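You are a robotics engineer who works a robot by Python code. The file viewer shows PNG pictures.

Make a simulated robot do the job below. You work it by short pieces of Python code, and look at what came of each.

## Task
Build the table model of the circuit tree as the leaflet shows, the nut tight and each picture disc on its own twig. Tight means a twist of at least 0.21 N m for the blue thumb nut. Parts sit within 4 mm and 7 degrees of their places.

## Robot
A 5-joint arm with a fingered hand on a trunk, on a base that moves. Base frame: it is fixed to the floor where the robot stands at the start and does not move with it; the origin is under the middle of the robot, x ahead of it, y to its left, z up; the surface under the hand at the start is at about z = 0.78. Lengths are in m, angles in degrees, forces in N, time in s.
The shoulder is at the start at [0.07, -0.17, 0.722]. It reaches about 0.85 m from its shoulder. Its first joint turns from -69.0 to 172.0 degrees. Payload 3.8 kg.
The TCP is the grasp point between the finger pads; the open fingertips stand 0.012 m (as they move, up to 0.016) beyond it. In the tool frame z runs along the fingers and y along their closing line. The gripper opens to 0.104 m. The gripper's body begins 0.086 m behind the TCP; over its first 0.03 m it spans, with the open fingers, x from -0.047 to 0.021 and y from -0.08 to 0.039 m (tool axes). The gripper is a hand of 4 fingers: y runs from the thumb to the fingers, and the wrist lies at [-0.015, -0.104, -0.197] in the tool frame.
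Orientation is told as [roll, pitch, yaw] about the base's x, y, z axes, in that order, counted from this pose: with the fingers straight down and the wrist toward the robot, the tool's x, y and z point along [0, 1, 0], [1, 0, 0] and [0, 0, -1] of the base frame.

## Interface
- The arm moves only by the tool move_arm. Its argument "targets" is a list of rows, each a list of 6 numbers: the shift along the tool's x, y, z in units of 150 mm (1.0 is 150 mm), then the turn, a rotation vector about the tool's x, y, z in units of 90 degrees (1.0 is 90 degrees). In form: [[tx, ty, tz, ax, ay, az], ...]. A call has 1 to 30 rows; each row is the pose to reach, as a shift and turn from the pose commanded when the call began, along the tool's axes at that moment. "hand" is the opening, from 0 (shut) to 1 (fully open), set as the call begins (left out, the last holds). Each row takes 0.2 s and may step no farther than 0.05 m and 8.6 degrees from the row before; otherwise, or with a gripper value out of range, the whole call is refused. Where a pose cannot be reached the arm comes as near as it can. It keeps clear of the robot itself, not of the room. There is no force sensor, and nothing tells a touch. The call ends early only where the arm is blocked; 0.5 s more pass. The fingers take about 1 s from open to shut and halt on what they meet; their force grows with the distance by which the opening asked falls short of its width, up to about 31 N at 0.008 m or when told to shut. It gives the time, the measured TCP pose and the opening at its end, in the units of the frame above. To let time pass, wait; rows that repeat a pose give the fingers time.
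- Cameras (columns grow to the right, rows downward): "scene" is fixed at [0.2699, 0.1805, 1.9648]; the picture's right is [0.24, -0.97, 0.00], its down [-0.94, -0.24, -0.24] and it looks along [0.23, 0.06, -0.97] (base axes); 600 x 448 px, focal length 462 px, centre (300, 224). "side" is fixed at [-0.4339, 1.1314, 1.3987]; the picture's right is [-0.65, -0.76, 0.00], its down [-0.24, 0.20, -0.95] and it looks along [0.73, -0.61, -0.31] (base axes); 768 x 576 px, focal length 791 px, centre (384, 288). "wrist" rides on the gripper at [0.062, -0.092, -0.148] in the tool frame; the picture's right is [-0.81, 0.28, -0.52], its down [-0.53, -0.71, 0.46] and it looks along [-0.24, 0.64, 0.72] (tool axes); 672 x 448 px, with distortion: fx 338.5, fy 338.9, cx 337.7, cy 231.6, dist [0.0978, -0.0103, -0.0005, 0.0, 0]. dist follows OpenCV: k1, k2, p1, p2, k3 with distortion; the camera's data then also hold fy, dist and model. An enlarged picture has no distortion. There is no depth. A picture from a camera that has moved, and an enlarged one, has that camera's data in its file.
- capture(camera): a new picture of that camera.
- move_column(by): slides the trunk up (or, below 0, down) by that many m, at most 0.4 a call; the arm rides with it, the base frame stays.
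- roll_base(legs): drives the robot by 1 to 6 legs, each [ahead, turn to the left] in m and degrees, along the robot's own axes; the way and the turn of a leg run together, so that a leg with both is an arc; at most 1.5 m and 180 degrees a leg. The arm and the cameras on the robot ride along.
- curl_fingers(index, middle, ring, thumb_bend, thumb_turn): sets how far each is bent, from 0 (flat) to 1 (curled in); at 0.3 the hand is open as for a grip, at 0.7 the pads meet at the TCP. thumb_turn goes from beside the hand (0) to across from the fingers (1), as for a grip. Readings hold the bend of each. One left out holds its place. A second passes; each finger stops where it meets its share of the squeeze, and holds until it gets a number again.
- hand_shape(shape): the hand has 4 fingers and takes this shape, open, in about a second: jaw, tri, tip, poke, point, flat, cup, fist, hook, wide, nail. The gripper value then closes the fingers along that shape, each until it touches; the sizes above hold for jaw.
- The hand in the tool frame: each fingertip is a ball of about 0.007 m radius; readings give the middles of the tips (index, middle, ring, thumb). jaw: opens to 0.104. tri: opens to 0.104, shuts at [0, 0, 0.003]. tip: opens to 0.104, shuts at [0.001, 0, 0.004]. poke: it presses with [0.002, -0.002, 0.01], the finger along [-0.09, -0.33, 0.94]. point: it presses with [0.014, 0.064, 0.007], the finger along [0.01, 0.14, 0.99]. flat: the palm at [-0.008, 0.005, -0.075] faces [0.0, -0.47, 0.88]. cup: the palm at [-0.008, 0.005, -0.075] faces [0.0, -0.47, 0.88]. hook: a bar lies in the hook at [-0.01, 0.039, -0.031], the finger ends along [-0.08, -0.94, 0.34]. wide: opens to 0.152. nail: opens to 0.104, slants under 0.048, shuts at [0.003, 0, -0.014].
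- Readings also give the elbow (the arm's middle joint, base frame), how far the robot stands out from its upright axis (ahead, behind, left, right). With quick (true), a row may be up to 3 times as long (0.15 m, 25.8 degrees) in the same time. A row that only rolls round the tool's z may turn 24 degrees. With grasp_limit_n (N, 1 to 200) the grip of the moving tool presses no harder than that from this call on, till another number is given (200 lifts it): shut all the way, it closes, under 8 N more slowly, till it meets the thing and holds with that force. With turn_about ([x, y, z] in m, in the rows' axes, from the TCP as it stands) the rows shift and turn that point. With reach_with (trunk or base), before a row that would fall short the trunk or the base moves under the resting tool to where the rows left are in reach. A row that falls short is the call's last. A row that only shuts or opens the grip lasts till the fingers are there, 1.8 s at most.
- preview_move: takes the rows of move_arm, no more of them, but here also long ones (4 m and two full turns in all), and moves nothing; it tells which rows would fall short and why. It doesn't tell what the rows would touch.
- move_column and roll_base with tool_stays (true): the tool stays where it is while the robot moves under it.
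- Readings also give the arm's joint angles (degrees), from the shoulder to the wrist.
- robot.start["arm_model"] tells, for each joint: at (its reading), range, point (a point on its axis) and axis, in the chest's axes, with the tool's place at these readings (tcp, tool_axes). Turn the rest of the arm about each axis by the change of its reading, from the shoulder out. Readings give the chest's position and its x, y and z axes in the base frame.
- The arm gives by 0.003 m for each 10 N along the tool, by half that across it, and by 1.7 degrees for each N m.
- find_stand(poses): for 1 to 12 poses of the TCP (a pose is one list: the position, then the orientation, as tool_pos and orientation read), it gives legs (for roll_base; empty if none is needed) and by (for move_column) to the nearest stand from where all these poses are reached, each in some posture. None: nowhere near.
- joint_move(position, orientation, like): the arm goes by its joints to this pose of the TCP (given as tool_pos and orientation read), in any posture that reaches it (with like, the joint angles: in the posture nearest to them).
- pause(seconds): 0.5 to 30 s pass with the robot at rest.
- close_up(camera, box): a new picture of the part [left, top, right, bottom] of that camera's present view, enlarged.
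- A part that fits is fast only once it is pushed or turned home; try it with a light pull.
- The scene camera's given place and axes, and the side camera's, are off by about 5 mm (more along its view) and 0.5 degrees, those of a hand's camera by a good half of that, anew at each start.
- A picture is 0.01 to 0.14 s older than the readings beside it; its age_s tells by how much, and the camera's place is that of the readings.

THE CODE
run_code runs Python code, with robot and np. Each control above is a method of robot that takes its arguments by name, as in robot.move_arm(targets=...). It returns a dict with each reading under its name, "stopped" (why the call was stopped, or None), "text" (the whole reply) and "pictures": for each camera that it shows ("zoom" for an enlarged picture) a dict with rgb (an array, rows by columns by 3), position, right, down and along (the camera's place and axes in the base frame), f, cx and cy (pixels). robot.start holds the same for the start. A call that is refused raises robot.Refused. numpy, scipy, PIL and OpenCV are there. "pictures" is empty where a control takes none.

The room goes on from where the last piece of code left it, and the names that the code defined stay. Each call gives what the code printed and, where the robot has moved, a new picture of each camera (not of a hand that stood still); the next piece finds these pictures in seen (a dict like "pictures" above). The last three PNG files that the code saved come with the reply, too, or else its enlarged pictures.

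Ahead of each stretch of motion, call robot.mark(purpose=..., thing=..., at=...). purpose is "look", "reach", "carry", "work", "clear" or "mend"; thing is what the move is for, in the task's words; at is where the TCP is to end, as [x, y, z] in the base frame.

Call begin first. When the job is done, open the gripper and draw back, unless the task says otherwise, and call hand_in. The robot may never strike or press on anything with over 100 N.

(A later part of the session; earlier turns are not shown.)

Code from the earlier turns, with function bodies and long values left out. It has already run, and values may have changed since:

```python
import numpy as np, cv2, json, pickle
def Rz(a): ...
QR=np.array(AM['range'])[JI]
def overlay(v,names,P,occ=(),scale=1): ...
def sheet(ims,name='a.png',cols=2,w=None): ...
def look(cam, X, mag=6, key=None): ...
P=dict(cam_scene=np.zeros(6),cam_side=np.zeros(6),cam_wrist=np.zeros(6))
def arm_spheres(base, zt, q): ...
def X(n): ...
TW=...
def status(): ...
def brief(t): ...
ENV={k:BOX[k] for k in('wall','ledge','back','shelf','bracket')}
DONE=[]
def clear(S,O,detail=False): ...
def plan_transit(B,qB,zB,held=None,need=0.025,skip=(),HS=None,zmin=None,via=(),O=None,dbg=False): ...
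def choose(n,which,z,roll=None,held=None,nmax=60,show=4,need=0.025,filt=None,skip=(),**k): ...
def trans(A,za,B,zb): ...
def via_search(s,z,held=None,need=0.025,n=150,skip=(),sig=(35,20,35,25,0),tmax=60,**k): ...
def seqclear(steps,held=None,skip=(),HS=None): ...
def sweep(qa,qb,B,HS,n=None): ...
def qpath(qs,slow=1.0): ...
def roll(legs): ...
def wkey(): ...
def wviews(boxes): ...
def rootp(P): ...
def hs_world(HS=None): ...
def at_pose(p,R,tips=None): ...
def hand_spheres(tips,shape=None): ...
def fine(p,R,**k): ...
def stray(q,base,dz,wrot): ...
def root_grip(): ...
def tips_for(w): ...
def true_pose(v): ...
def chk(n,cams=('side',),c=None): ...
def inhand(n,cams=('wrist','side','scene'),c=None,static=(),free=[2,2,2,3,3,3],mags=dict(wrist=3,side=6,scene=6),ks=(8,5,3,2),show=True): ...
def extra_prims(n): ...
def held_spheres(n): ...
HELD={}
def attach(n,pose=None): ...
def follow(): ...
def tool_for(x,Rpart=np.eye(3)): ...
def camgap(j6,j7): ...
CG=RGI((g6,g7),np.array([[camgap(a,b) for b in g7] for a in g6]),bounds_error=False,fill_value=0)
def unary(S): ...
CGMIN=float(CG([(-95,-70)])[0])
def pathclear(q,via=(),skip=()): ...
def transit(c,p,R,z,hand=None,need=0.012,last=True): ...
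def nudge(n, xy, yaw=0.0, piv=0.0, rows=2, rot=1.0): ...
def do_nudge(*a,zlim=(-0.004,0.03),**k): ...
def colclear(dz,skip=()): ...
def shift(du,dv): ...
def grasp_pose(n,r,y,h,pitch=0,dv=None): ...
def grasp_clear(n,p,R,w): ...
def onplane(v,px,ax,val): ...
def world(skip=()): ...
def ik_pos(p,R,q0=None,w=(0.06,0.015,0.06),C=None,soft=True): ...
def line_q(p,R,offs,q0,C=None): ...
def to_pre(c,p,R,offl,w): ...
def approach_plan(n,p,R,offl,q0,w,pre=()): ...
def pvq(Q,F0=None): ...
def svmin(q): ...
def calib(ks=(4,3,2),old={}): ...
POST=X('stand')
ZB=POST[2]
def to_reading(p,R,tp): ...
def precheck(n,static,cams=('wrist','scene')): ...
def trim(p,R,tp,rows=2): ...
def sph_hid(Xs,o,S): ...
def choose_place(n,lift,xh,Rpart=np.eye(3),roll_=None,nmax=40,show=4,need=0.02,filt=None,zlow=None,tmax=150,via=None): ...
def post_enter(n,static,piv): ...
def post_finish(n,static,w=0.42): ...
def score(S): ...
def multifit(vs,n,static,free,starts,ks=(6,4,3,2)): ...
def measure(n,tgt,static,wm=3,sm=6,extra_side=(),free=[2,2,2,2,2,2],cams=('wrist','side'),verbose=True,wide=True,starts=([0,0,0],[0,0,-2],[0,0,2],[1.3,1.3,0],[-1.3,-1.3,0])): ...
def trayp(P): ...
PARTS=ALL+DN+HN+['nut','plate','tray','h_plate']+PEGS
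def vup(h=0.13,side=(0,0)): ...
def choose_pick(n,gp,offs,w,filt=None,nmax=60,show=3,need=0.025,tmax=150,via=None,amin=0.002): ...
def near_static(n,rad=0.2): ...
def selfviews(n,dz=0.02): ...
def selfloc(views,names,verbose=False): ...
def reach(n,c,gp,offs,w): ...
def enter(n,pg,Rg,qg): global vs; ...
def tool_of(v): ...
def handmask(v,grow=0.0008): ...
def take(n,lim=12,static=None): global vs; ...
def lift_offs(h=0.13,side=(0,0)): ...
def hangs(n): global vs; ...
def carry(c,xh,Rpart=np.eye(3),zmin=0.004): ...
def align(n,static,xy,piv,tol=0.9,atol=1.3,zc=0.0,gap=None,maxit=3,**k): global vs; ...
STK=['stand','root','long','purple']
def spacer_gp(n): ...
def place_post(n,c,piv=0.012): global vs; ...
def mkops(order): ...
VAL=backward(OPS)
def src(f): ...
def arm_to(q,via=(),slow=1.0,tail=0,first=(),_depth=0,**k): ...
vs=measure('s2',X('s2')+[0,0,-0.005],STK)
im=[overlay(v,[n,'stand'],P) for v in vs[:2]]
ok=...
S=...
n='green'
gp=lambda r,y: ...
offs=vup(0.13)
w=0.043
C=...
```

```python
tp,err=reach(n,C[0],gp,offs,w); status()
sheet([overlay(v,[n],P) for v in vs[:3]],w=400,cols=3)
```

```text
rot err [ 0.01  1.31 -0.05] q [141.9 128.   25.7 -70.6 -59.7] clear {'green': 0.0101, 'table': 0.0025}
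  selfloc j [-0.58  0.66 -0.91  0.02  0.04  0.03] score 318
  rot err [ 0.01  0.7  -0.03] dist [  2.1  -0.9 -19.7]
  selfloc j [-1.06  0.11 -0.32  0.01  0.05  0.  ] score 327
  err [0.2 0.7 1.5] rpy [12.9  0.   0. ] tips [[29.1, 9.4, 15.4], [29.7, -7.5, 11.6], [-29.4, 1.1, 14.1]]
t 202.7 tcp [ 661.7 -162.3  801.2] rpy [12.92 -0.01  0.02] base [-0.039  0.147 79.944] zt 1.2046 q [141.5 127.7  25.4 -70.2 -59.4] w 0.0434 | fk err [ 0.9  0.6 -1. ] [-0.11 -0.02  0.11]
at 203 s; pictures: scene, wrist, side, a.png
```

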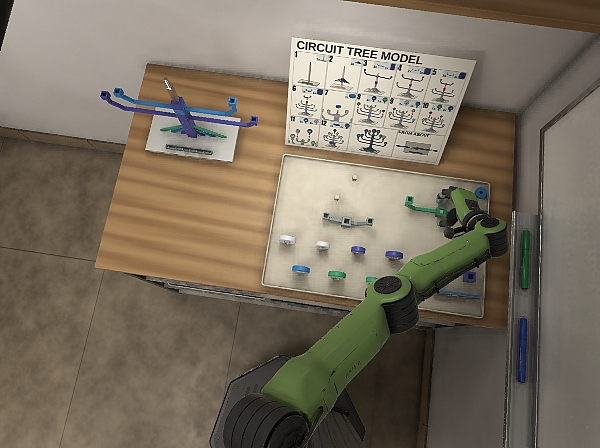

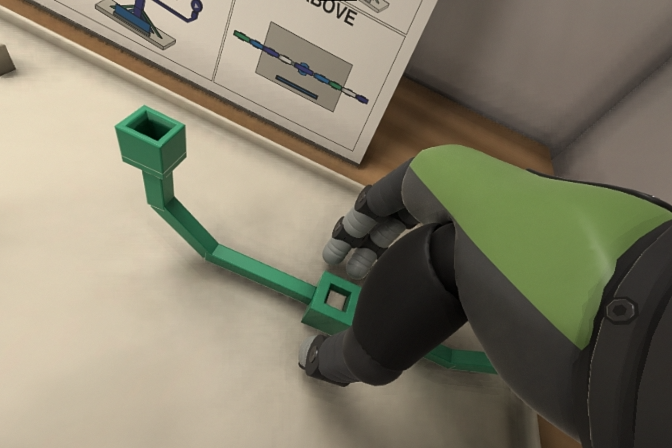

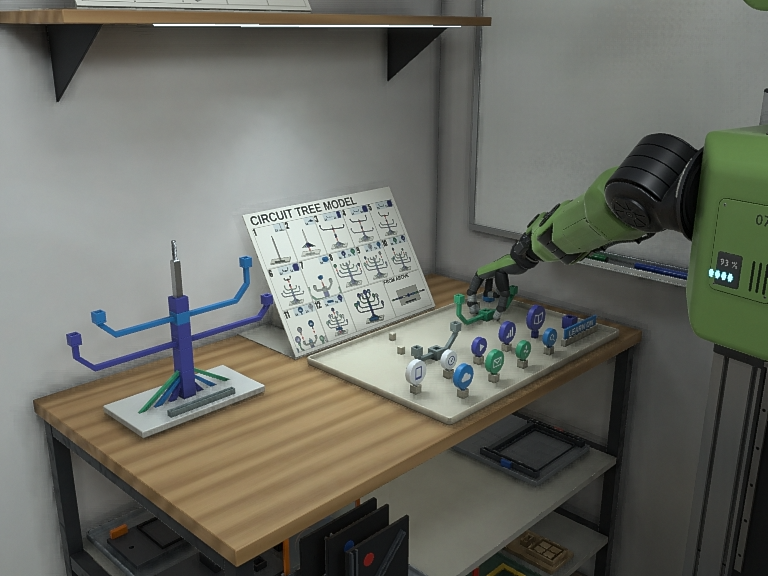

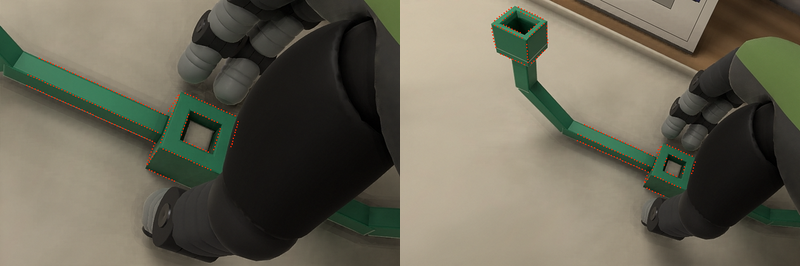

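```python
take(n)
C=choose_place(n,lift_offs(0.13),POST+[0,0,0.283],zlow=ZB+0.180+0.016)
sheet([overlay(v,[n],P) for v in vs[:3]],w=400,cols=3)
```

```text
closed w 0.0158 part moved [ 0.5 -0.4  0.1  1.8 -0.2 -1. ] in hand [-3.9 -0.9 16.3]
lift [138. 121.  42. -93. -52.] {'peg_green': -0.001, 'table': 0.0026}
183.2 [-0.04  0.15 95.    0.05] [ 85  74  31 -81  29] cost 2.8 col -0.042 ba legs [[0.0, 15.05]] col +0.000 clear (0.0212, 'shelf', 7717) end (0.0249, 'stand', 173) []
183.5 [ -0.04   0.15 100.     0.05] [ 87  80  29 -80  28] cost 3.0 col -0.040 ba legs [[0.0, 20.05]] col +0.000 clear (0.0233, 'ledge', 69) end (0.0249, 'stand', 173) []
183.7 [ -0.04   0.15 105.     0.06] [ 88  86  26 -77  26] cost 3.1 col -0.032 ba legs [[0.0, 25.05]] col +0.000 clear (0.0233, 'ledge', 69) end (0.0249, 'stand', 173) []
184.9 [ -0.04   0.2  100.     0.02] [ 90  84  36 -87  23] cost 4.3 col -0.076 ba legs [[0.0, 2.13], [0.05, 17.93]] col +0.000 clear (0.0256, 'stand', 9923) end (0.0256, 'stand', 160) []
at 205 s; pictures: scene, wrist, side, a.png
```

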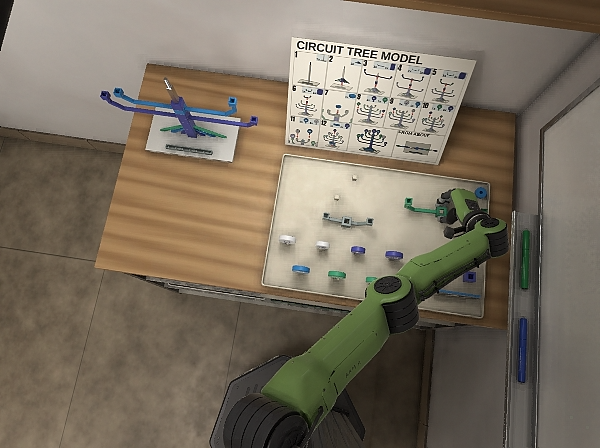

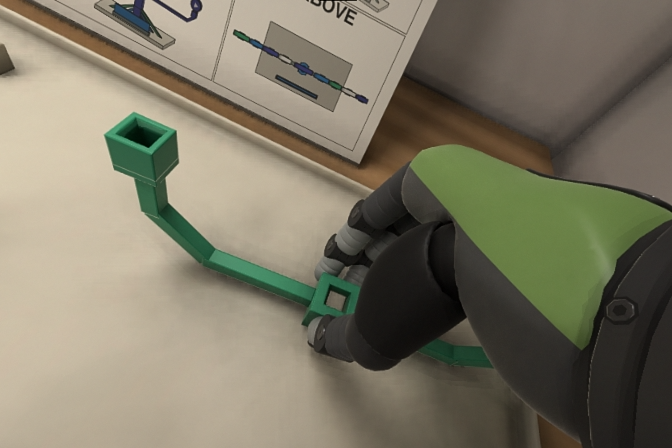

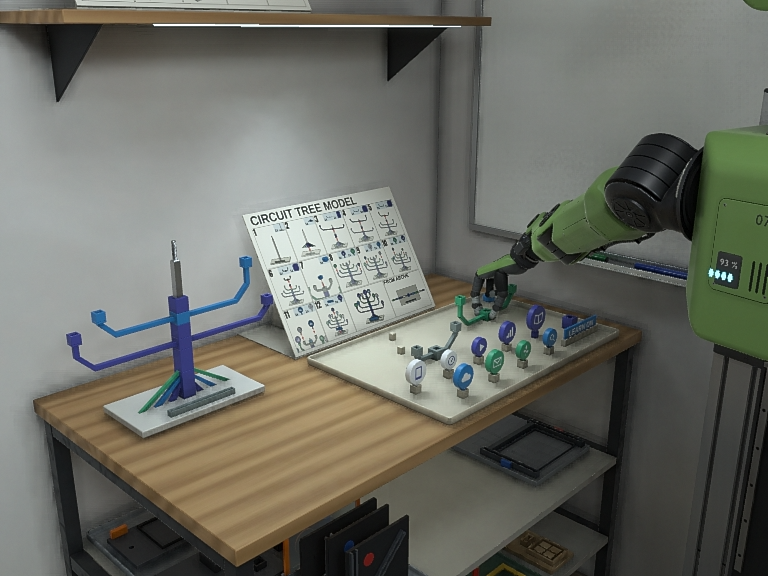

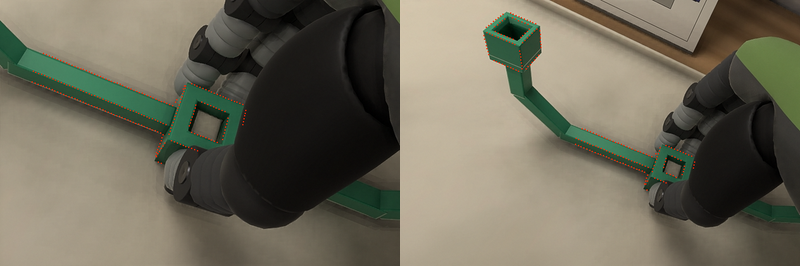

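```python
ok=place_post(n,C[0]); status()
```

```text
in-hand change [ 0.4 -0.4 -0.2  1.6 -0.1 -0.6]
arm path (0.0211, 'shelf', 5344) [ 84.4  73.5  30.8 -80.6  32.1] 1.108
t 212.8 tcp [ 787.3  522.1 1107.9] rpy [14.6  0.5 -3.3] base [-0.039  0.148 95.142] zt 1.1641 q [ 84.7  73.6  30.6 -80.5  31.7] w 0.0171 | fk err [ 1.7 -1.3 -0.4] [ 0.05 -0.02  0.06]
green [ 783.71  522.8  1090.23   -1.41    0.71   -0.32] score 1655 j [ 0.18  0.16 -0.49  0.04  0.05  0.06]
  off [ 1.25 -1.  ] ang [-1.41  0.71 -0.32] gap 21.7
nudge [-1.06  0.79] dz 9.1 dq [ 1.04 -0.03  0.97 -0.46 -1.54]
  off [-1.21  0.89] ang [ 0.17 -0.17  0.46] gap 31.2
nudge [ 0.98 -0.69] dz -3.3 dq [-0.21  0.05 -0.5   0.39  0.04]
  off [0.41 0.46] ang [0.12 0.22 0.34] gap 27.3
({'stand': (0.0031, 1114), 's2': (0.0042, 1834)}, 72)
on shaft: off [0.47 0.15] ang [0.25 0.11 0.07] z err 1.1
seated: off [0.05 0.28] ang [ 0.36 -0.19  0.16] z over seat 0.0
True
t 218.5 tcp [785.2 524.1 990.1] rpy [14.6 -0.1 -2.2] base [-0.039  0.148 95.142] zt 1.0394 q [ 85.2  73.5  31.5 -80.8  30.6] w 0.0438 | fk err [ 0.7 -0.4 -0.5] [-0.03  0.07  0.16]
at 219 s; pictures: scene, wrist, side, a.png
```

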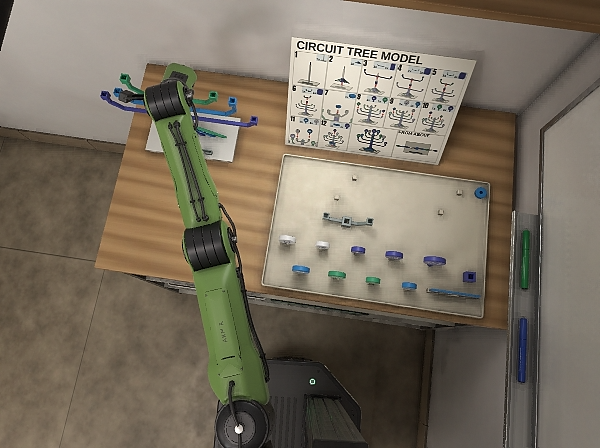

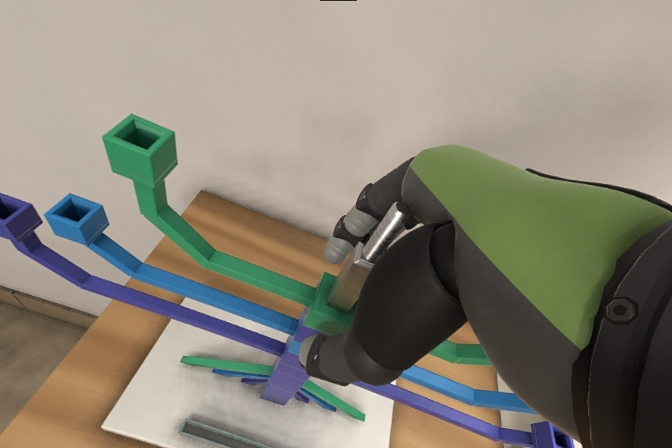

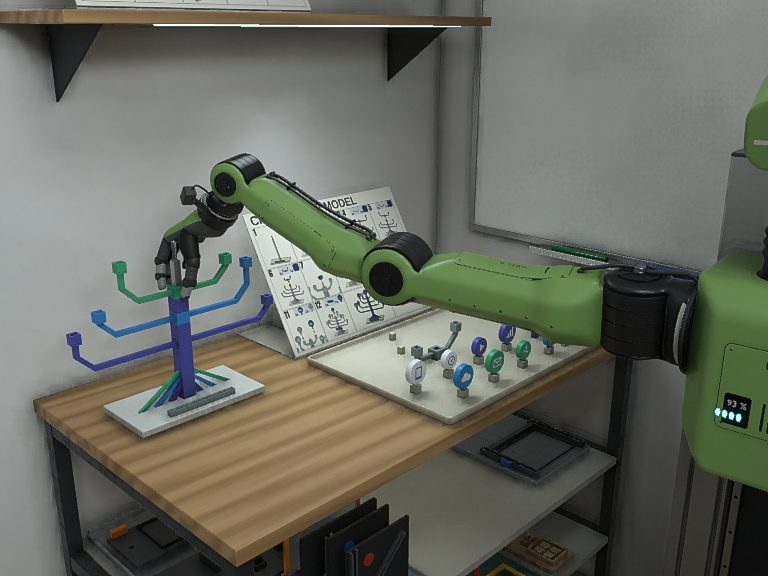

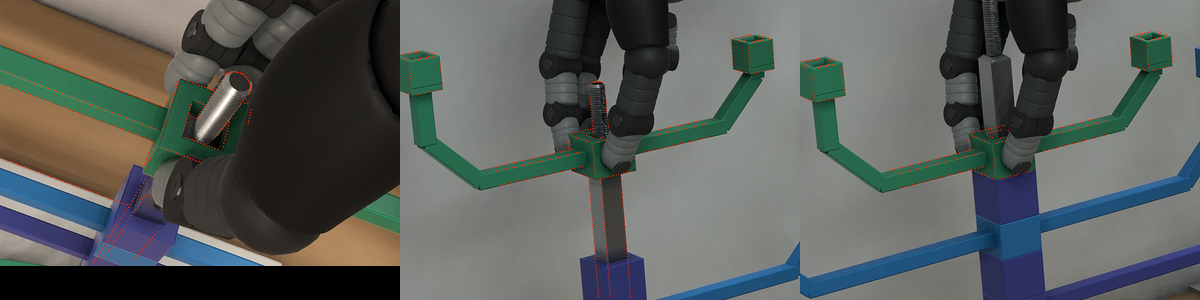

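```python
status(); print(STK,DONE,HELD)
n='s3'
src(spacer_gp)
print(P['s3'],P['plate'])
for r,y in ((10,-88.4),(0,-88.4),(15,-88.4),(20,-88.4)):
  for h in (0.018,0.021):
    p,R=grasp_pose(n,r,y,h); S=at_pose(p,R,tips_for(0.041))
    a=clear(np.vstack([S+[0,0,z,0] for z in np.arange(0,0.024,0.004)]),world((n,)),True)
    a2=clear(np.vstack([S+[0,0,z,0] for z in np.arange(0,0.13,0.004)]),world((n,)),True)
    print(r,y,h,{k:v for k,v in a.items()},{k:v[0] for k,v in a2.items()})
print(ENV)
```

```text
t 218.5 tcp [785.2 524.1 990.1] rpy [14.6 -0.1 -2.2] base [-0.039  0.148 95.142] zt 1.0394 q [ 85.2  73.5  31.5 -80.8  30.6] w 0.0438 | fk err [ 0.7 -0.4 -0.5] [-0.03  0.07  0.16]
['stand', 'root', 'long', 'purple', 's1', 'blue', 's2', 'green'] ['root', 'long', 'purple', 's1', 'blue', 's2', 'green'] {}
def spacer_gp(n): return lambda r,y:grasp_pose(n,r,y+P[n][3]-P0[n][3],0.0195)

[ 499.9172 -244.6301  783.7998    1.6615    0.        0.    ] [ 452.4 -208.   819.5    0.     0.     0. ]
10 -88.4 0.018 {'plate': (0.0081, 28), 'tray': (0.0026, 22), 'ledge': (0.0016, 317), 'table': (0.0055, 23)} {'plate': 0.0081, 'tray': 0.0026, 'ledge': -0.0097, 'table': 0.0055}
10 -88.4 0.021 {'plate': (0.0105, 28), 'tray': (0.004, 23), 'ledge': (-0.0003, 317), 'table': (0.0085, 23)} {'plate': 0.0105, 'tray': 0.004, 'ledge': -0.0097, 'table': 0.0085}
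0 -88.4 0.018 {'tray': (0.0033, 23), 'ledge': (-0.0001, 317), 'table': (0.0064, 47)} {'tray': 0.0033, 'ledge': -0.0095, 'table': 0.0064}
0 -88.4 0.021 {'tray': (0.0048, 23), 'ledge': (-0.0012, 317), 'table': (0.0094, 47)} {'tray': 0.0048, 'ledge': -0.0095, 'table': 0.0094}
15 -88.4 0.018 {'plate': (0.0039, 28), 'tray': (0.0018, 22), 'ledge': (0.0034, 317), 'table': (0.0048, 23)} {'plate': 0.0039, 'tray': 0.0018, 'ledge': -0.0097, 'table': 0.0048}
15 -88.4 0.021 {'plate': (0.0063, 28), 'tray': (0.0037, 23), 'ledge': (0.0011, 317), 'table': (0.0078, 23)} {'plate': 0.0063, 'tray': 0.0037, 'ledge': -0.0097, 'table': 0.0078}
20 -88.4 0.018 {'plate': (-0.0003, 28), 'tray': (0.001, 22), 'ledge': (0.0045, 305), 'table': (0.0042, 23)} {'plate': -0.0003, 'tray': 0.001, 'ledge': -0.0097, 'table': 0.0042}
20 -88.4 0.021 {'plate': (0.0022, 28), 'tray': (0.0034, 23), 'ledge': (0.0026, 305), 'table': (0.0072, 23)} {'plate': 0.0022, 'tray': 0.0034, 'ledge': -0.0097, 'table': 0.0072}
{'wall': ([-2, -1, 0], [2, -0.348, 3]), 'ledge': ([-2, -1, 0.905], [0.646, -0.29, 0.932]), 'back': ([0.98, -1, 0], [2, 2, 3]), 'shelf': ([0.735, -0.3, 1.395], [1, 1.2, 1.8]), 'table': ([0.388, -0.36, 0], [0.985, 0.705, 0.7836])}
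at 219 s; pictures: none, as the robot has not moved
```

```python
for r,pit in ((10,0),(10,-5),(10,-8),(5,-8),(10,-11)):
  for h in (0.0185,):
    p,R=grasp_pose(n,r,-88.4,h,pitch=pit); S=at_pose(p,R,tips_for(0.041))
    a=clear(np.vstack([S+[0,0,z,0] for z in np.arange(0,0.024,0.004)]),world((n,)),True)
    a2=clear(np.vstack([S+[0,0,z,0] for z in np.arange(0,0.13,0.004)]),world((n,)),True)
    Rr=Rz(88.4); p2=POST+[0,0,0.200]+Rr@(p-X(n)); S=at_pose(p2,Rr@R,tips_for(0.022)); b=clear(np.vstack([S+[0,0,z,0] for z in np.arange(0,0.1,0.003)]),world((n,)),True)
    print(r,pit,h,{k:v for k,v in a.items()},{k:v[0] for k,v in a2.items()},'| post',b)
S=at_pose(np.zeros(3),np.eye(3),tips_for(0.041)); print(np.round(S[[305,317]]*1e3,1))
pic=robot.close_up(camera='scene',box=[430,200,560,340])
```

```text
10 0 0.0185 {'plate': (0.0085, 28), 'tray': (0.003, 23), 'ledge': (0.0013, 317), 'table': (0.006, 23)} {'plate': 0.0085, 'tray': 0.003, 'ledge': -0.0097, 'table': 0.006} | post {'stand': (0.0057, 47), 'green': (0.0078, 23)}
10 -5 0.0185 {'plate': (0.01, 28), 'tray': (0.0037, 23), 'ledge': (0.0056, 317), 'table': (0.0043, 47)} {'plate': 0.01, 'tray': 0.0037, 'ledge': -0.0092, 'table': 0.0043} | post {'stand': (0.0054, 47), 'green': (0.0072, 47)}
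10 -8 0.0185 {'plate': (0.0108, 28), 'tray': (0.0045, 23), 'ledge': (0.0093, 317), 'table': (0.0028, 47)} {'plate': 0.0108, 'tray': 0.0045, 'ledge': -0.0072, 'table': 0.0028} | post {'stand': (0.0051, 47), 'green': (0.0062, 47)}
5 -8 0.0185 {'tray': (0.005, 23), 'ledge': (0.0093, 318), 'table': (0.0028, 47)} {'tray': 0.005, 'ledge': -0.0069, 'table': 0.0028} | post {'stand': (0.0051, 47), 'green': (0.0062, 47)}
10 -11 0.0185 {'plate': (0.0116, 28), 'tray': (0.0054, 23), 'table': (0.0013, 47)} {'plate': 0.0116, 'tray': 0.0054, 'ledge': -0.0051, 'table': 0.0013} | post {'stand': (0.0047, 47), 'green': (0.0052, 47)}
Traceback (most recent call last):
  File "code111", line 8, in <module>
    S=at_pose(np.zeros(3),np.eye(3),tips_for(0.041)); print(np.round(S[[305,317]]*1e3,1))
                                                                     ~^^^^^^^^^^^
IndexError: index 305 is out of bounds for axis 0 with size 61
at 219 s; pictures: none, as the robot has not moved
```

```python
n='s3'; w=0.040
gp=lambda r,y: grasp_pose('s3',r,-88.4,0.0195,pitch=-5)
offs=lambda r,y:[np.array([0,0.003,0.02]),np.array([0,0.02,0.06]),np.array([0,0.04,0.13])]
p,R=gp(10,0); S=at_pose(p,R,tips_for(w)); pts=np.vstack([[0,0,0]]+offs(0,0))
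path=np.vstack([np.linspace(a,b,12) for a,b in zip(pts,pts[1:])])
print(clear(np.vstack([S+np.r_[o,0] for o in path]),world(()),True))
print([k for k in PARTS])
C=choose_pick(n,gp,offs,w)
v=look('scene',X('s3'),6); v2=look('side',X('s3'),6); sheet([overlay(v,['s3'],P),overlay(v2,['s3'],P)],w=600,cols=2)
```

```text
{'s3': (0.0074, 316), 'plate': (0.0108, 28), 'tray': (0.0046, 23), 'ledge': (0.0083, 683), 'table': (0.0054, 47)}
['stand', 'purple', 'blue', 'green', 'grey', 's1', 's2', 's3', 'root', 'long', 'phone', 'gauge', 'cloud', 'play', 'mail', 'plant', 'bars', 'lens', 'book', 'h_phone', 'h_gauge', 'h_cloud', 'h_play', 'h_mail', 'h_plant', 'h_bars', 'h_lens', 'nut', 'plate', 'tray', 'h_plate', 'peg_purple', 'peg_blue', 'peg_green', 'peg_x']
6 approaches too close [(-0.0079, 'wall'), (-0.0174, 'wall')]
180.3 r10 y-88 [-0.04  0.2  10.    0.46] [  10   43   95 -100   96] [   7   52  120 -108   98] cost 8.5 col +0.139 ab legs [[0.05, -8.3], [0.0, -76.84]] col +0.000 clear (0.0341, 'ledge', 5121) end (0.0341, 'ledge', 5) appr (0.0091, 'ledge') []
181.0 r10 y-88 [0.   0.3  0.   0.46] [ 16  42  87 -89  84] [  20   46  107 -107   81] cost 8.8 col +0.139 ab legs [[0.16, -39.04], [0.0, -56.1]] col +0.000 clear (0.0312, 'purple', 3464) end (0.0408, 'ledge', 31) appr (0.009, 'ledge') []
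181.2 r10 y-88 [ 0.04  0.3  -5.    0.44] [ 16  40  96 -96  81] [  18   46  118 -107   79] cost 8.7 col +0.108 ab legs [[0.18, -65.12], [0.0, -35.03]] col +0.000 clear (0.0271, 'stand', 55) end (0.0416, 'ledge', 31) appr (0.0088, 'ledge') []
at 219 s; pictures: a.png
```

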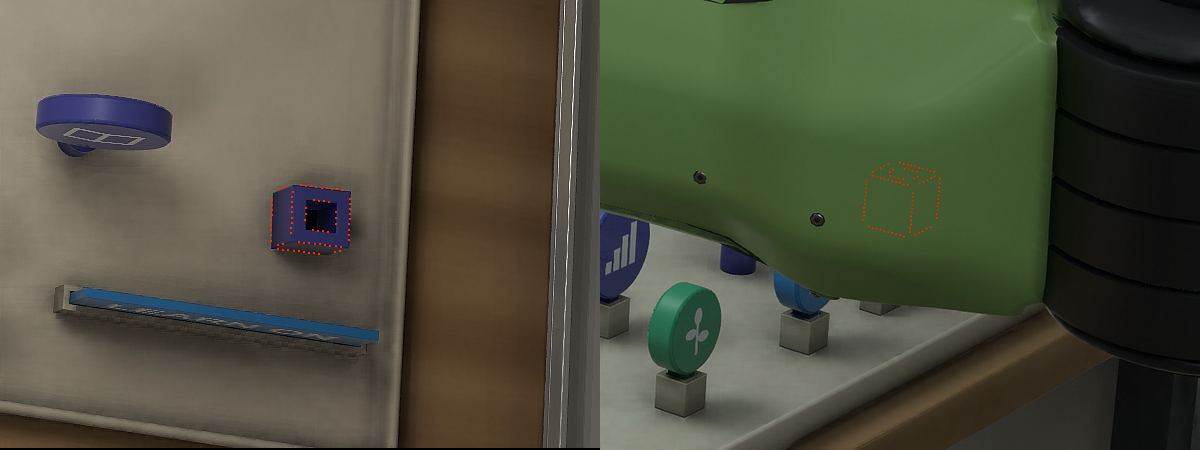

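```python
def armclear(s,zt,q):
    A=arm_spheres(s[:3],zt,q)[2]; return {k:round(float(clear(A,[o])[0]),3) for o in world() for k in [o[0]] if k in ('wall','ledge','table','shelf') and clear(A,[o])[0]<0.12}
for c in C:
    s=c[3]; print('%.1f'%c[0],np.round(s[:4],2),np.round(s[4:9]),armclear(s,s[3]+0.803,s[4:9]),brief(c[4]),'CG',np.round(CG([s[7:9]])[0],3),np.round(CG([c[6][3:5]])[0],3))
print(QR,CGMIN)
```

```text
180.3 [-0.04  0.2  10.    0.46] [  10.   43.   95. -100.   96.] {} cost 8.5 col +0.139 ab legs [[0.05, -8.3], [0.0, -76.84]] col +0.000 clear (0.0341, 'ledge', 5121) end (0.0341, 'ledge', 5) CG 0.091 0.091
181.0 [0.   0.3  0.   0.46] [ 16.  42.  87. -89.  84.] {} cost 8.8 col +0.139 ab legs [[0.16, -39.04], [0.0, -56.1]] col +0.000 clear (0.0312, 'purple', 3464) end (0.0408, 'ledge', 31) CG 0.091 0.091
181.2 [ 0.04  0.3  -5.    0.44] [ 16.  40.  96. -96.  81.] {} cost 8.7 col +0.108 ab legs [[0.18, -65.12], [0.0, -35.03]] col +0.000 clear (0.0271, 'stand', 55) end (0.0416, 'ledge', 31) CG 0.091 0.091
181.2 [-0.04  0.3   5.    0.48] [ 17.  43.  76. -83.  87.] {} cost 9.3 col +0.165 ab legs [[0.15, -9.6], [0.0, -80.54]] col +0.000 clear (0.0303, 'shelf', 7) end (0.0402, 'ledge', 31) CG 0.091 0.091
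181.5 [-0.04  0.25  5.    0.44] [  19.   43.   91. -100.   86.] {} cost 10.0 col +0.125 ab legs [[0.1, -9.27], [0.0, -80.87]] col -0.030 clear (0.041, 'stand', 55) end (0.0415, 'ledge', 1039) CG 0.091 0.091
181.8 [0.   0.25 0.   0.4 ] [  23.   42.  103. -111.   79.] {} cost 10.5 col +0.125 ab legs [[0.11, -52.04], [0.0, -43.1]] col -0.092 clear (0.041, 'stand', 55) end (0.0436, 'ledge', 1039) CG 0.091 0.091
182.2 [0.   0.25 5.   0.49] [  7.  42.  92. -91.  94.] {} cost 9.9 col +0.150 ab legs [[0.11, -52.04], [0.0, -38.1]] col +0.023 clear (0.0367, 'ledge', 5217) end (0.0367, 'ledge', 29) CG 0.091 0.091
183.6 [  0.04   0.35 -10.     0.4 ] [  32.   39.   92. -101.   67.] {} cost 11.4 col +0.150 ab legs [[0.23, -52.96], [0.0, -52.19]] col -0.134 clear (0.0381, 'green', 3665) end (0.0428, 'ledge', 1039) CG 0.091 0.091
[[ -66.  170.]
 [ -23.  147.]
 [   2.  144.]
 [-115.  115.]
 [-172.  172.]] 0.04400410834627933
at 219 s; pictures: none, as the robot has not moved
```

```python
tp,err=reach(n,C[0],gp,offs,w); status()
sheet([overlay(v,[n],P) for v in vs[:3]],w=400,cols=3)
```

```text
rot err [ 0.04  0.16 -0.01] q [  10.    43.    95.5 -100.3   95.5] clear {'s3': 0.0083, 'plate': 0.0106, 'tray': 0.0046, 'ledge': 0.0094, 'table': 0.0054}
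  selfloc j [-0.74 -0.05 -0.35 -0.    0.03 -0.  ] score 154
  rot err [ 0.03  0.12 -0.  ] dist [  2.   -7.2 -21.2]
  selfloc j [ 0.1   0.64 -0.07  0.02 -0.    0.01] score 150
  err [ 2.1 -0.4 -1.2] rpy [  9.9  -5.  -88.5] tips [[29.6, 7.5, 17.5], [29.1, -9.6, 15.4], [-25.3, -0.9, 14.2]]
t 230.8 tcp [ 498.8 -247.4  802.2] rpy [  9.93  -5.02 -88.53] base [-0.04   0.199  9.969] zt 1.1792 q [ 10.   43.2  94.6 -99.6  95.5] w 0.0415 | fk err [-1.4  0.4 -1.6] [ 0.03  0.17 -0.06]
at 231 s; pictures: scene, wrist, side, a.png
```

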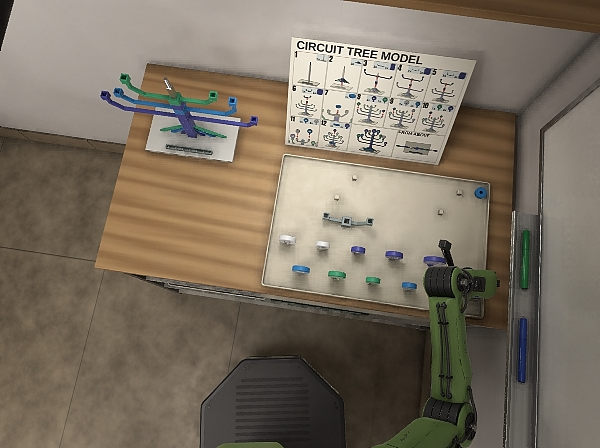

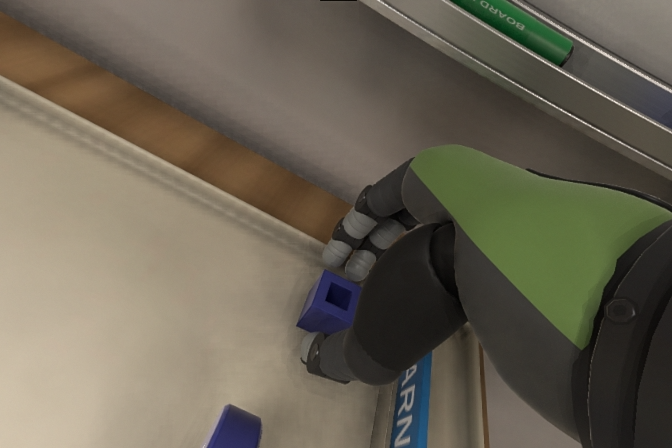

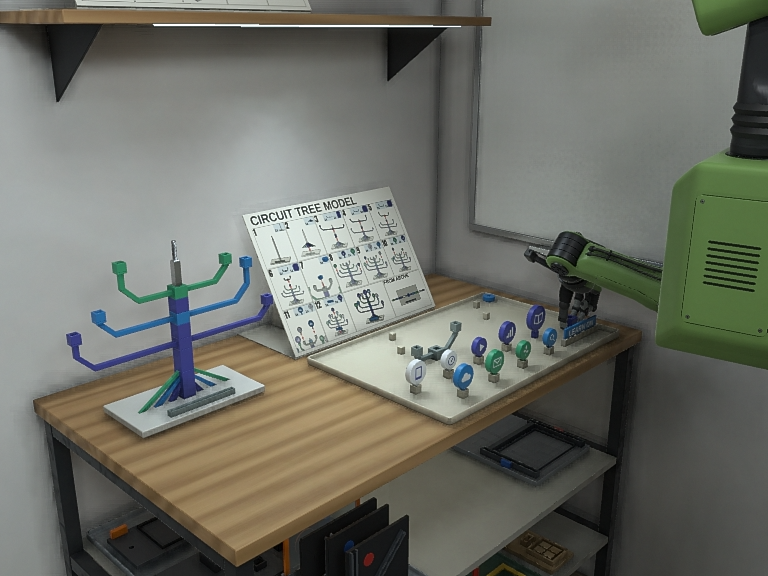

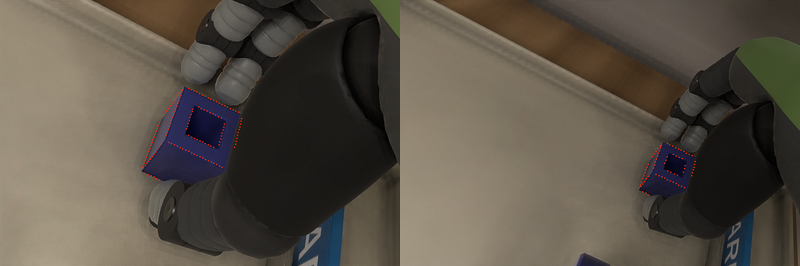

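```python
P[n][3]-=90
take(n)
lift=[np.array([0,0.001,0.01]),np.array([0,0.005,0.024]),np.array([0,0.022,0.06]),np.array([0,0.045,0.13])]
C=choose_place(n,lift,POST+[0,0,0.283],zlow=ZB+0.200+0.019,via=30)
sheet([overlay(v,[n],P) for v in vs[:3]],w=400,cols=3)
```

```text
closed w 0.0207 part moved [-0.  -1.4  0.1  0.2  0.2  0.1] in hand [-2.4 -2.7 19.1]
lift [   7.   52.  120. -108.   98.] {'ledge': 0.0069, 'table': 0.0027}
169.4 [-0.04  0.2  80.    0.02] [ 79  59  47 -89  28] cost 4.7 col +0.000 ba legs [[0.0, 70.03]] col -0.042 clear (0.0339, 'ledge', 0) end (0.0255, 'stand', 1433) []
169.6 [-0.04  0.15 85.    0.06] [ 76  61  41 -83  32] cost 6.2 col -0.005 ba legs [[0.0, 84.74], [-0.05, -9.71]] col +0.000 clear (0.0231, 'stand', 6716) end (0.0256, 'stand', 82) []
169.9 [-0.04  0.2  65.    0.15] [ 66  40  49 -79  36] cost 5.8 col +0.100 ba legs [[0.0, 55.03]] col -0.020 clear (0.0247, 'stand', 4507) end (0.0255, 'stand', 1433) []
170.2 [ 0.    0.25 55.    0.14] [ 60  31  67 -90  36] cost 6.6 col +0.100 ba legs [[0.0, 39.05], [0.06, 5.98]] col -0.022 clear (0.0217, 'green', 3310) end (0.0256, 'stand', 1426) []
at 232 s; pictures: scene, wrist, side, a.png
```

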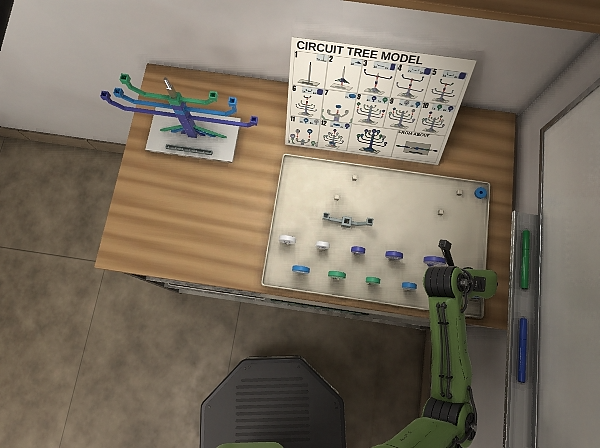

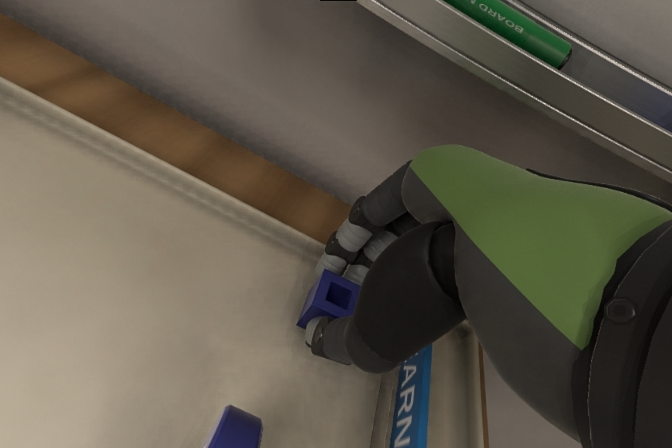

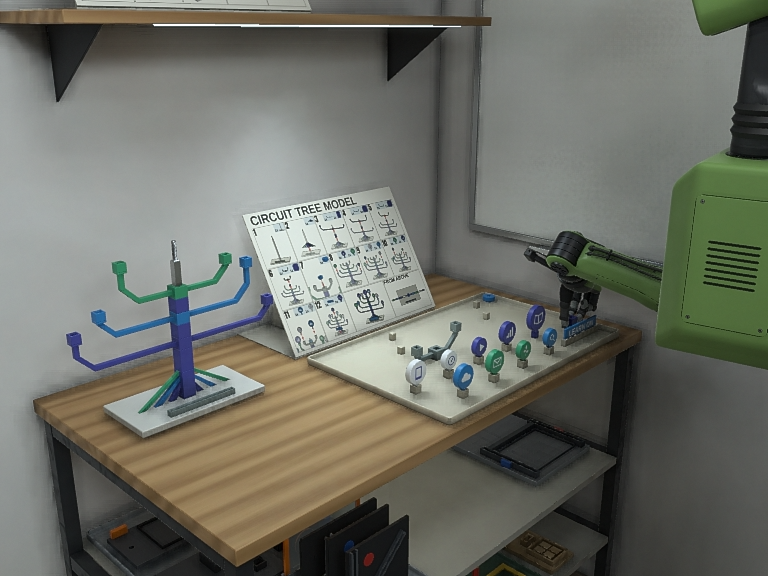

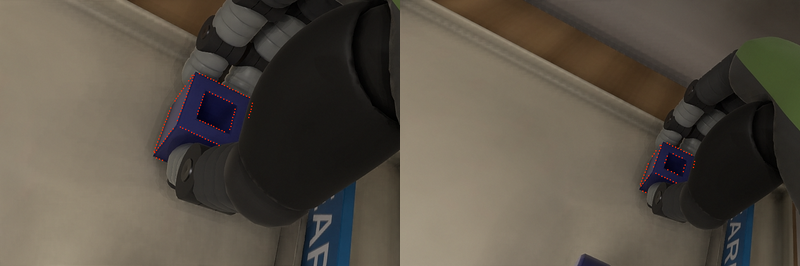

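```python
ok=place_post(n,C[0]); status()
```

```text
in-hand change [-1.2 -1.8 -1.9  0.  -2.6  0.3]
arm path (0.0402, 'stand', 1515) [ 79.   59.9  45.1 -90.1  28.9] 1.143
t 239.9 tcp [ 781.9  521.7 1142.1] rpy [ 9.3 -2.4 -0.7] base [-0.04   0.199 80.908] zt 1.1792 q [ 79.4  59.8  44.4 -89.6  28.5] w 0.019 | fk err [-0.1 -0.1 -0.6] [ 0.11 -0.01  0.08]
s3 [ 780.12  521.95 1121.08   -2.94    1.53   -1.93] score 1211 j [-0.19 -0.11 -0.56  0.06  0.08 -0.04]
  off [-2.15 -1.52] ang [-2.94  1.53 -1.93] gap 52.5
nudge [1.56 0.99] dz 23.2 dq [ 3.75 -0.04 -0.36  0.76 -3.35]
  off [-2.59  0.68] ang [-0.89  0.14 -0.42] gap 76.5
nudge [ 2.59 -0.72] dz 2.8 dq [ 1.29  0.06 -1.2   0.88 -1.2 ]
  off [-0.17 -1.2 ] ang [ 1.23  0.31 -0.06] gap 79.2
nudge [0.08 0.94] dz -2.4 dq [-1.27  0.02  0.92 -0.11  1.58]
  off [0.84 0.61] ang [ 0.1  -0.13 -0.14] gap 77.1
({'stand': (0.0026, 1930), 'green': (0.0065, 2290)}, 72)
on shaft: off [ 0.12 -0.13] ang [ 2.65  0.34 -0.09] z err 0.2
False
t 243.9 tcp [ 784.   524.1 1040.8] rpy [11.09 -4.39  1.21] base [-0.04   0.198 80.903] zt 1.0532 q [ 82.7  59.7  44.6 -88.5  26. ] w 0.019 | fk err [-0.5  0.4 -0.6] [-0.21  0.07 -0.04]
at 244 s; pictures: scene, wrist, side, a.png
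```

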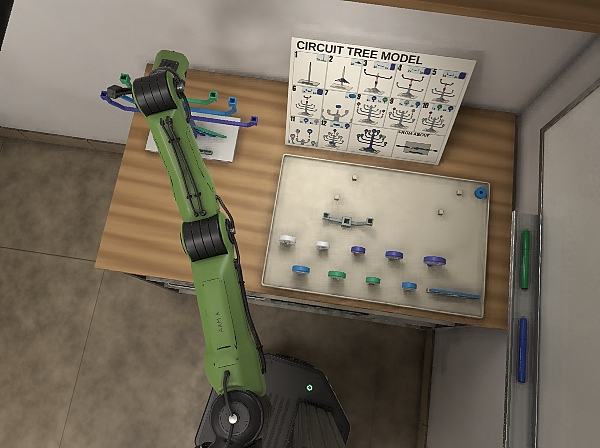

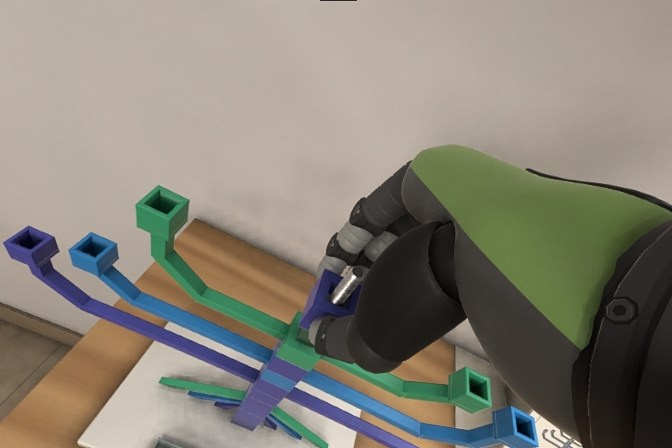

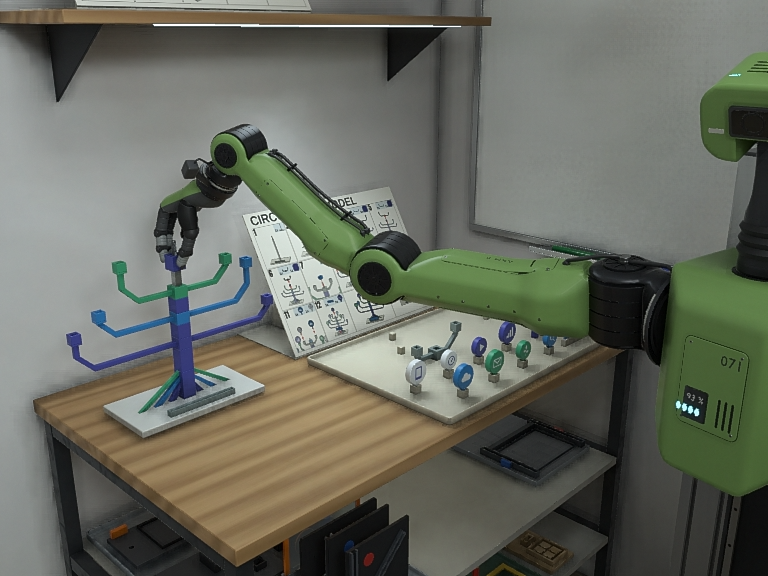

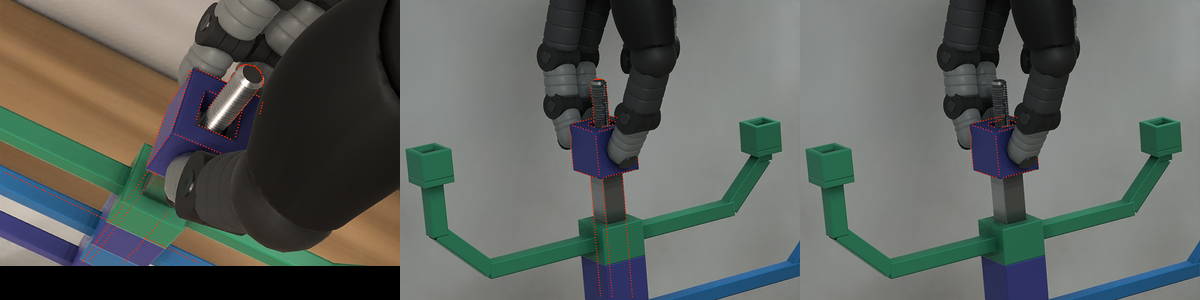

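```python
ok=post_finish(n,STK)
if ok: STK.append(n)
print(ok); im=[overlay(v,[n],P) for v in vs[:2]]; status()
n='grey'
print(TW['gauge'] if 'gauge' in TW else TW)
for r in (0,6,12):
  for h in (0.0155,):
    p,R=grasp_pose(n,r,P[n][3],h); a=grasp_clear(n,p,R,0.043)
    seat=POST+[0,0,0.225]; p2=p-X(n)+seat
    S=at_pose(p2,Rz(-P[n][3])@R,tips_for(0.022)); b=clear(np.vstack([S+[0,0,z,0] for z in np.arange(0,0.1,0.003)]),world((n,)),True)
    S=at_pose(p,R,tips_for(0.043)); c=clear(np.vstack([S+[0,0,z,0] for z in np.arange(0,0.1,0.003)]),world(),True)
    print(r,h,{k:v for k,v in c.items()},'| post',{k:v for k,v in b.items()})
sheet(im,w=400,cols=2)
```

```text
seated: off [ 0.19 -0.16] ang [ 2.47 -0.3   0.04] z over seat 0.6
True
t 246.3 tcp [ 784.6  522.9 1012.7] rpy [11.2 -4.4  1.2] base [-0.039  0.199 80.908] zt 1.0271 q [ 82.7  59.8  44.4 -88.4  25.9] w 0.0435 | fk err [-0.9  0.  -1.7] [ 0.01 -0.   -0.02]
('grey', 0)
0 0.0155 {'grey': (0.0101, 11), 'table': (0.0039, 47)} | post {'stand': (0.0057, 47), 's3': (0.0063, 47)}
6 0.0155 {'grey': (0.0075, 31), 'table': (0.0036, 23)} | post {'stand': (0.0058, 47), 's3': (0.0057, 23)}
12 0.0155 {'grey': (0.0035, 34), 'table': (0.0027, 23)} | post {'stand': (0.0058, 47), 's3': (0.005, 23)}
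at 246 s; pictures: scene, wrist, side, a.png
```

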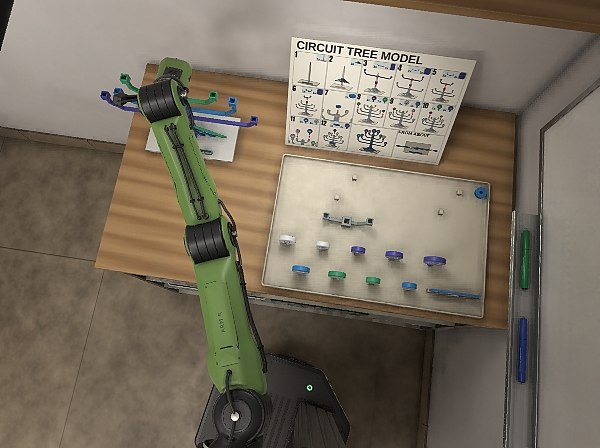

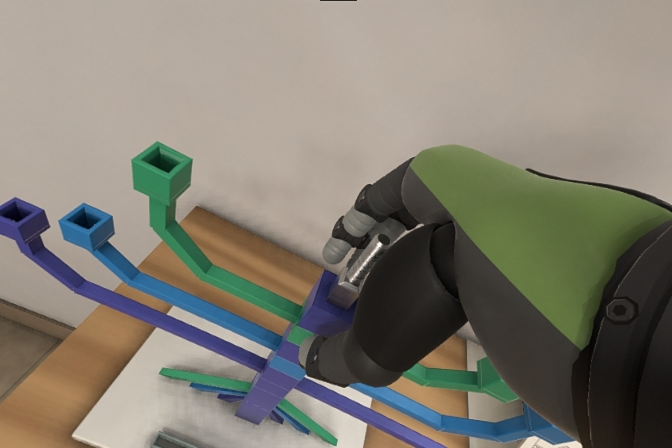

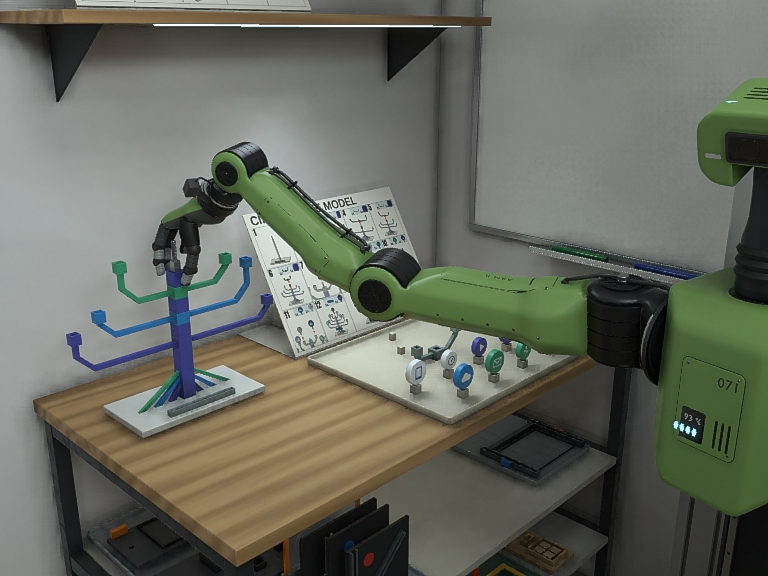

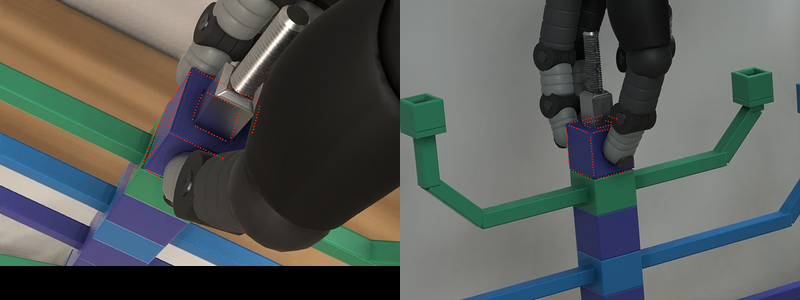

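```python
n='grey'; w=0.043
gp=lambda r,y: grasp_pose('grey',r+3,P['grey'][3],0.0155); offs=vup(0.13)
C=choose_pick(n,gp,offs,w,filt=lambda s,l:l['r']==0,show=4)
print(colclear(0.15))
```

```text
170.2 r0 y-2 [-0.08  0.4  90.    0.41] [140 135  43 -76 -59] [132 130  56 -93 -52] cost 6.3 col +0.139 ba legs [[0.0, 31.97], [0.21, -22.88]] col +0.000 clear (0.0269, 'shelf', 2662) end (9, '', -1) appr (0.0204, 'peg_blue') []
172.0 r0 y-2 [-0.04  0.4  90.    0.44] [147 138  52 -79 -65] [140 133  65 -98 -58] cost 6.8 col +0.100 ba legs [[0.0, 9.29], [0.2, 0.0]] col +0.075 clear (0.0262, 'shelf', 1801) end (0.04, 'grey', 34) appr (0.0204, 'peg_blue') []
({'s3': (0.0076, 58)}, 72)
at 246 s; pictures: none, as the robot has not moved
```

```python
gp=lambda r,y: grasp_pose('grey',5,P['grey'][3],0.0155)
C=choose_pick(n,gp,offs,w,show=6,nmax=150,via=10,tmax=200)
```

```text
1 approaches too close [(0.0002, 'plant')]
167.6 r12 y-2 [-0.04  0.   35.    0.56] [ 22  18 104 -93  37] [  32   20  116 -107   34] cost 8.6 col +0.118 ab legs [[-0.2, 17.77], [0.0, -63.68]] col +0.000 clear (0.0525, 'tray', 3118) end (0.0574, 'tray', 5) appr (0.0209, 'peg_blue') []
169.4 r0 y-2 [ 0.    0.55 70.    0.41] [137 127  39 -85 -68] [ 129  121   51 -100  -59] cost 6.1 col +0.098 ba legs [[0.35, 5.42], [0.0, -16.33]] col +0.000 clear (0.0362, 'stand', 55) end (9, '', -1) appr (0.0209, 'peg_blue') [[103.  78.  29. -86. -17.]]
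171.0 r0 y-2 [-0.04  0.5  75.    0.43] [139 129  33 -75 -66] [133 123  47 -95 -59] cost 7.5 col +0.100 ba legs [[0.3, 18.45], [0.0, -24.36]] col +0.045 clear (0.026, 'shelf', 2569) end (0.0503, 'grey', 34) appr (0.0209, 'peg_blue') [[101.  99.  38. -91. -16.]]
171.4 r0 y-2 [-0.04  0.4  90.    0.44] [145 136  56 -86 -62] [ 136  131   66 -102  -54] cost 6.4 col +0.100 ba legs [[0.0, 9.29], [0.2, 0.0]] col +0.031 clear (0.0275, 'shelf', 1801) end (0.0617, 'grey', 34) appr (0.0209, 'peg_blue') []
172.1 r12 y-2 [ 0.    0.   40.    0.54] [  7  22 107 -85  47] [  18   25  121 -107   43] cost 11.1 col +0.150 ab legs [[-0.21, 40.54], [0.0, -81.45]] col +0.037 clear (0.0341, 'phone', 3403) end (0.0538, 'lens', 5) appr (0.0209, 'peg_blue') []
at 246 s; pictures: none, as the robot has not moved
```

```python
tp,err=reach(n,C[0],gp,offs,w); status()
sheet([overlay(v,[n],P) for v in vs[:3]],w=400,cols=3)
```

```text
rot err [-0.07 -1.51  0.06] q [ 21.2  20.6 104.4 -94.3  38.4] clear {'grey': 0.0089, 'table': 0.0038}
  selfloc j [-1.24  0.03 -0.01 -0.02  0.01  0.02] score 267
  rot err [-0.08 -1.78  0.07] dist [  1.3   0.5 -23.7]
  selfloc j [-1.08 -0.21 -0.4  -0.    0.04 -0.01] score 290
  err [-0.3  0.4 -1.2] rpy [ 3.4 -0.1 -2.3] tips [[29.5, 9.4, 11.2], [29.2, -8.9, 10.1], [-30.5, 0.2, 11.0]]
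t 258.4 tcp [598.5  79.9 798.5] rpy [ 3.43 -0.13 -2.28] base [-0.04  -0.004 37.204] zt 1.1424 q [ 21.1  20.5 104.1 -93.9  38.6] w 0.0435 | fk err [-0.5  0.4  1. ] [-0.14 -0.05 -0.02]
at 258 s; pictures: scene, wrist, side, a.png
```

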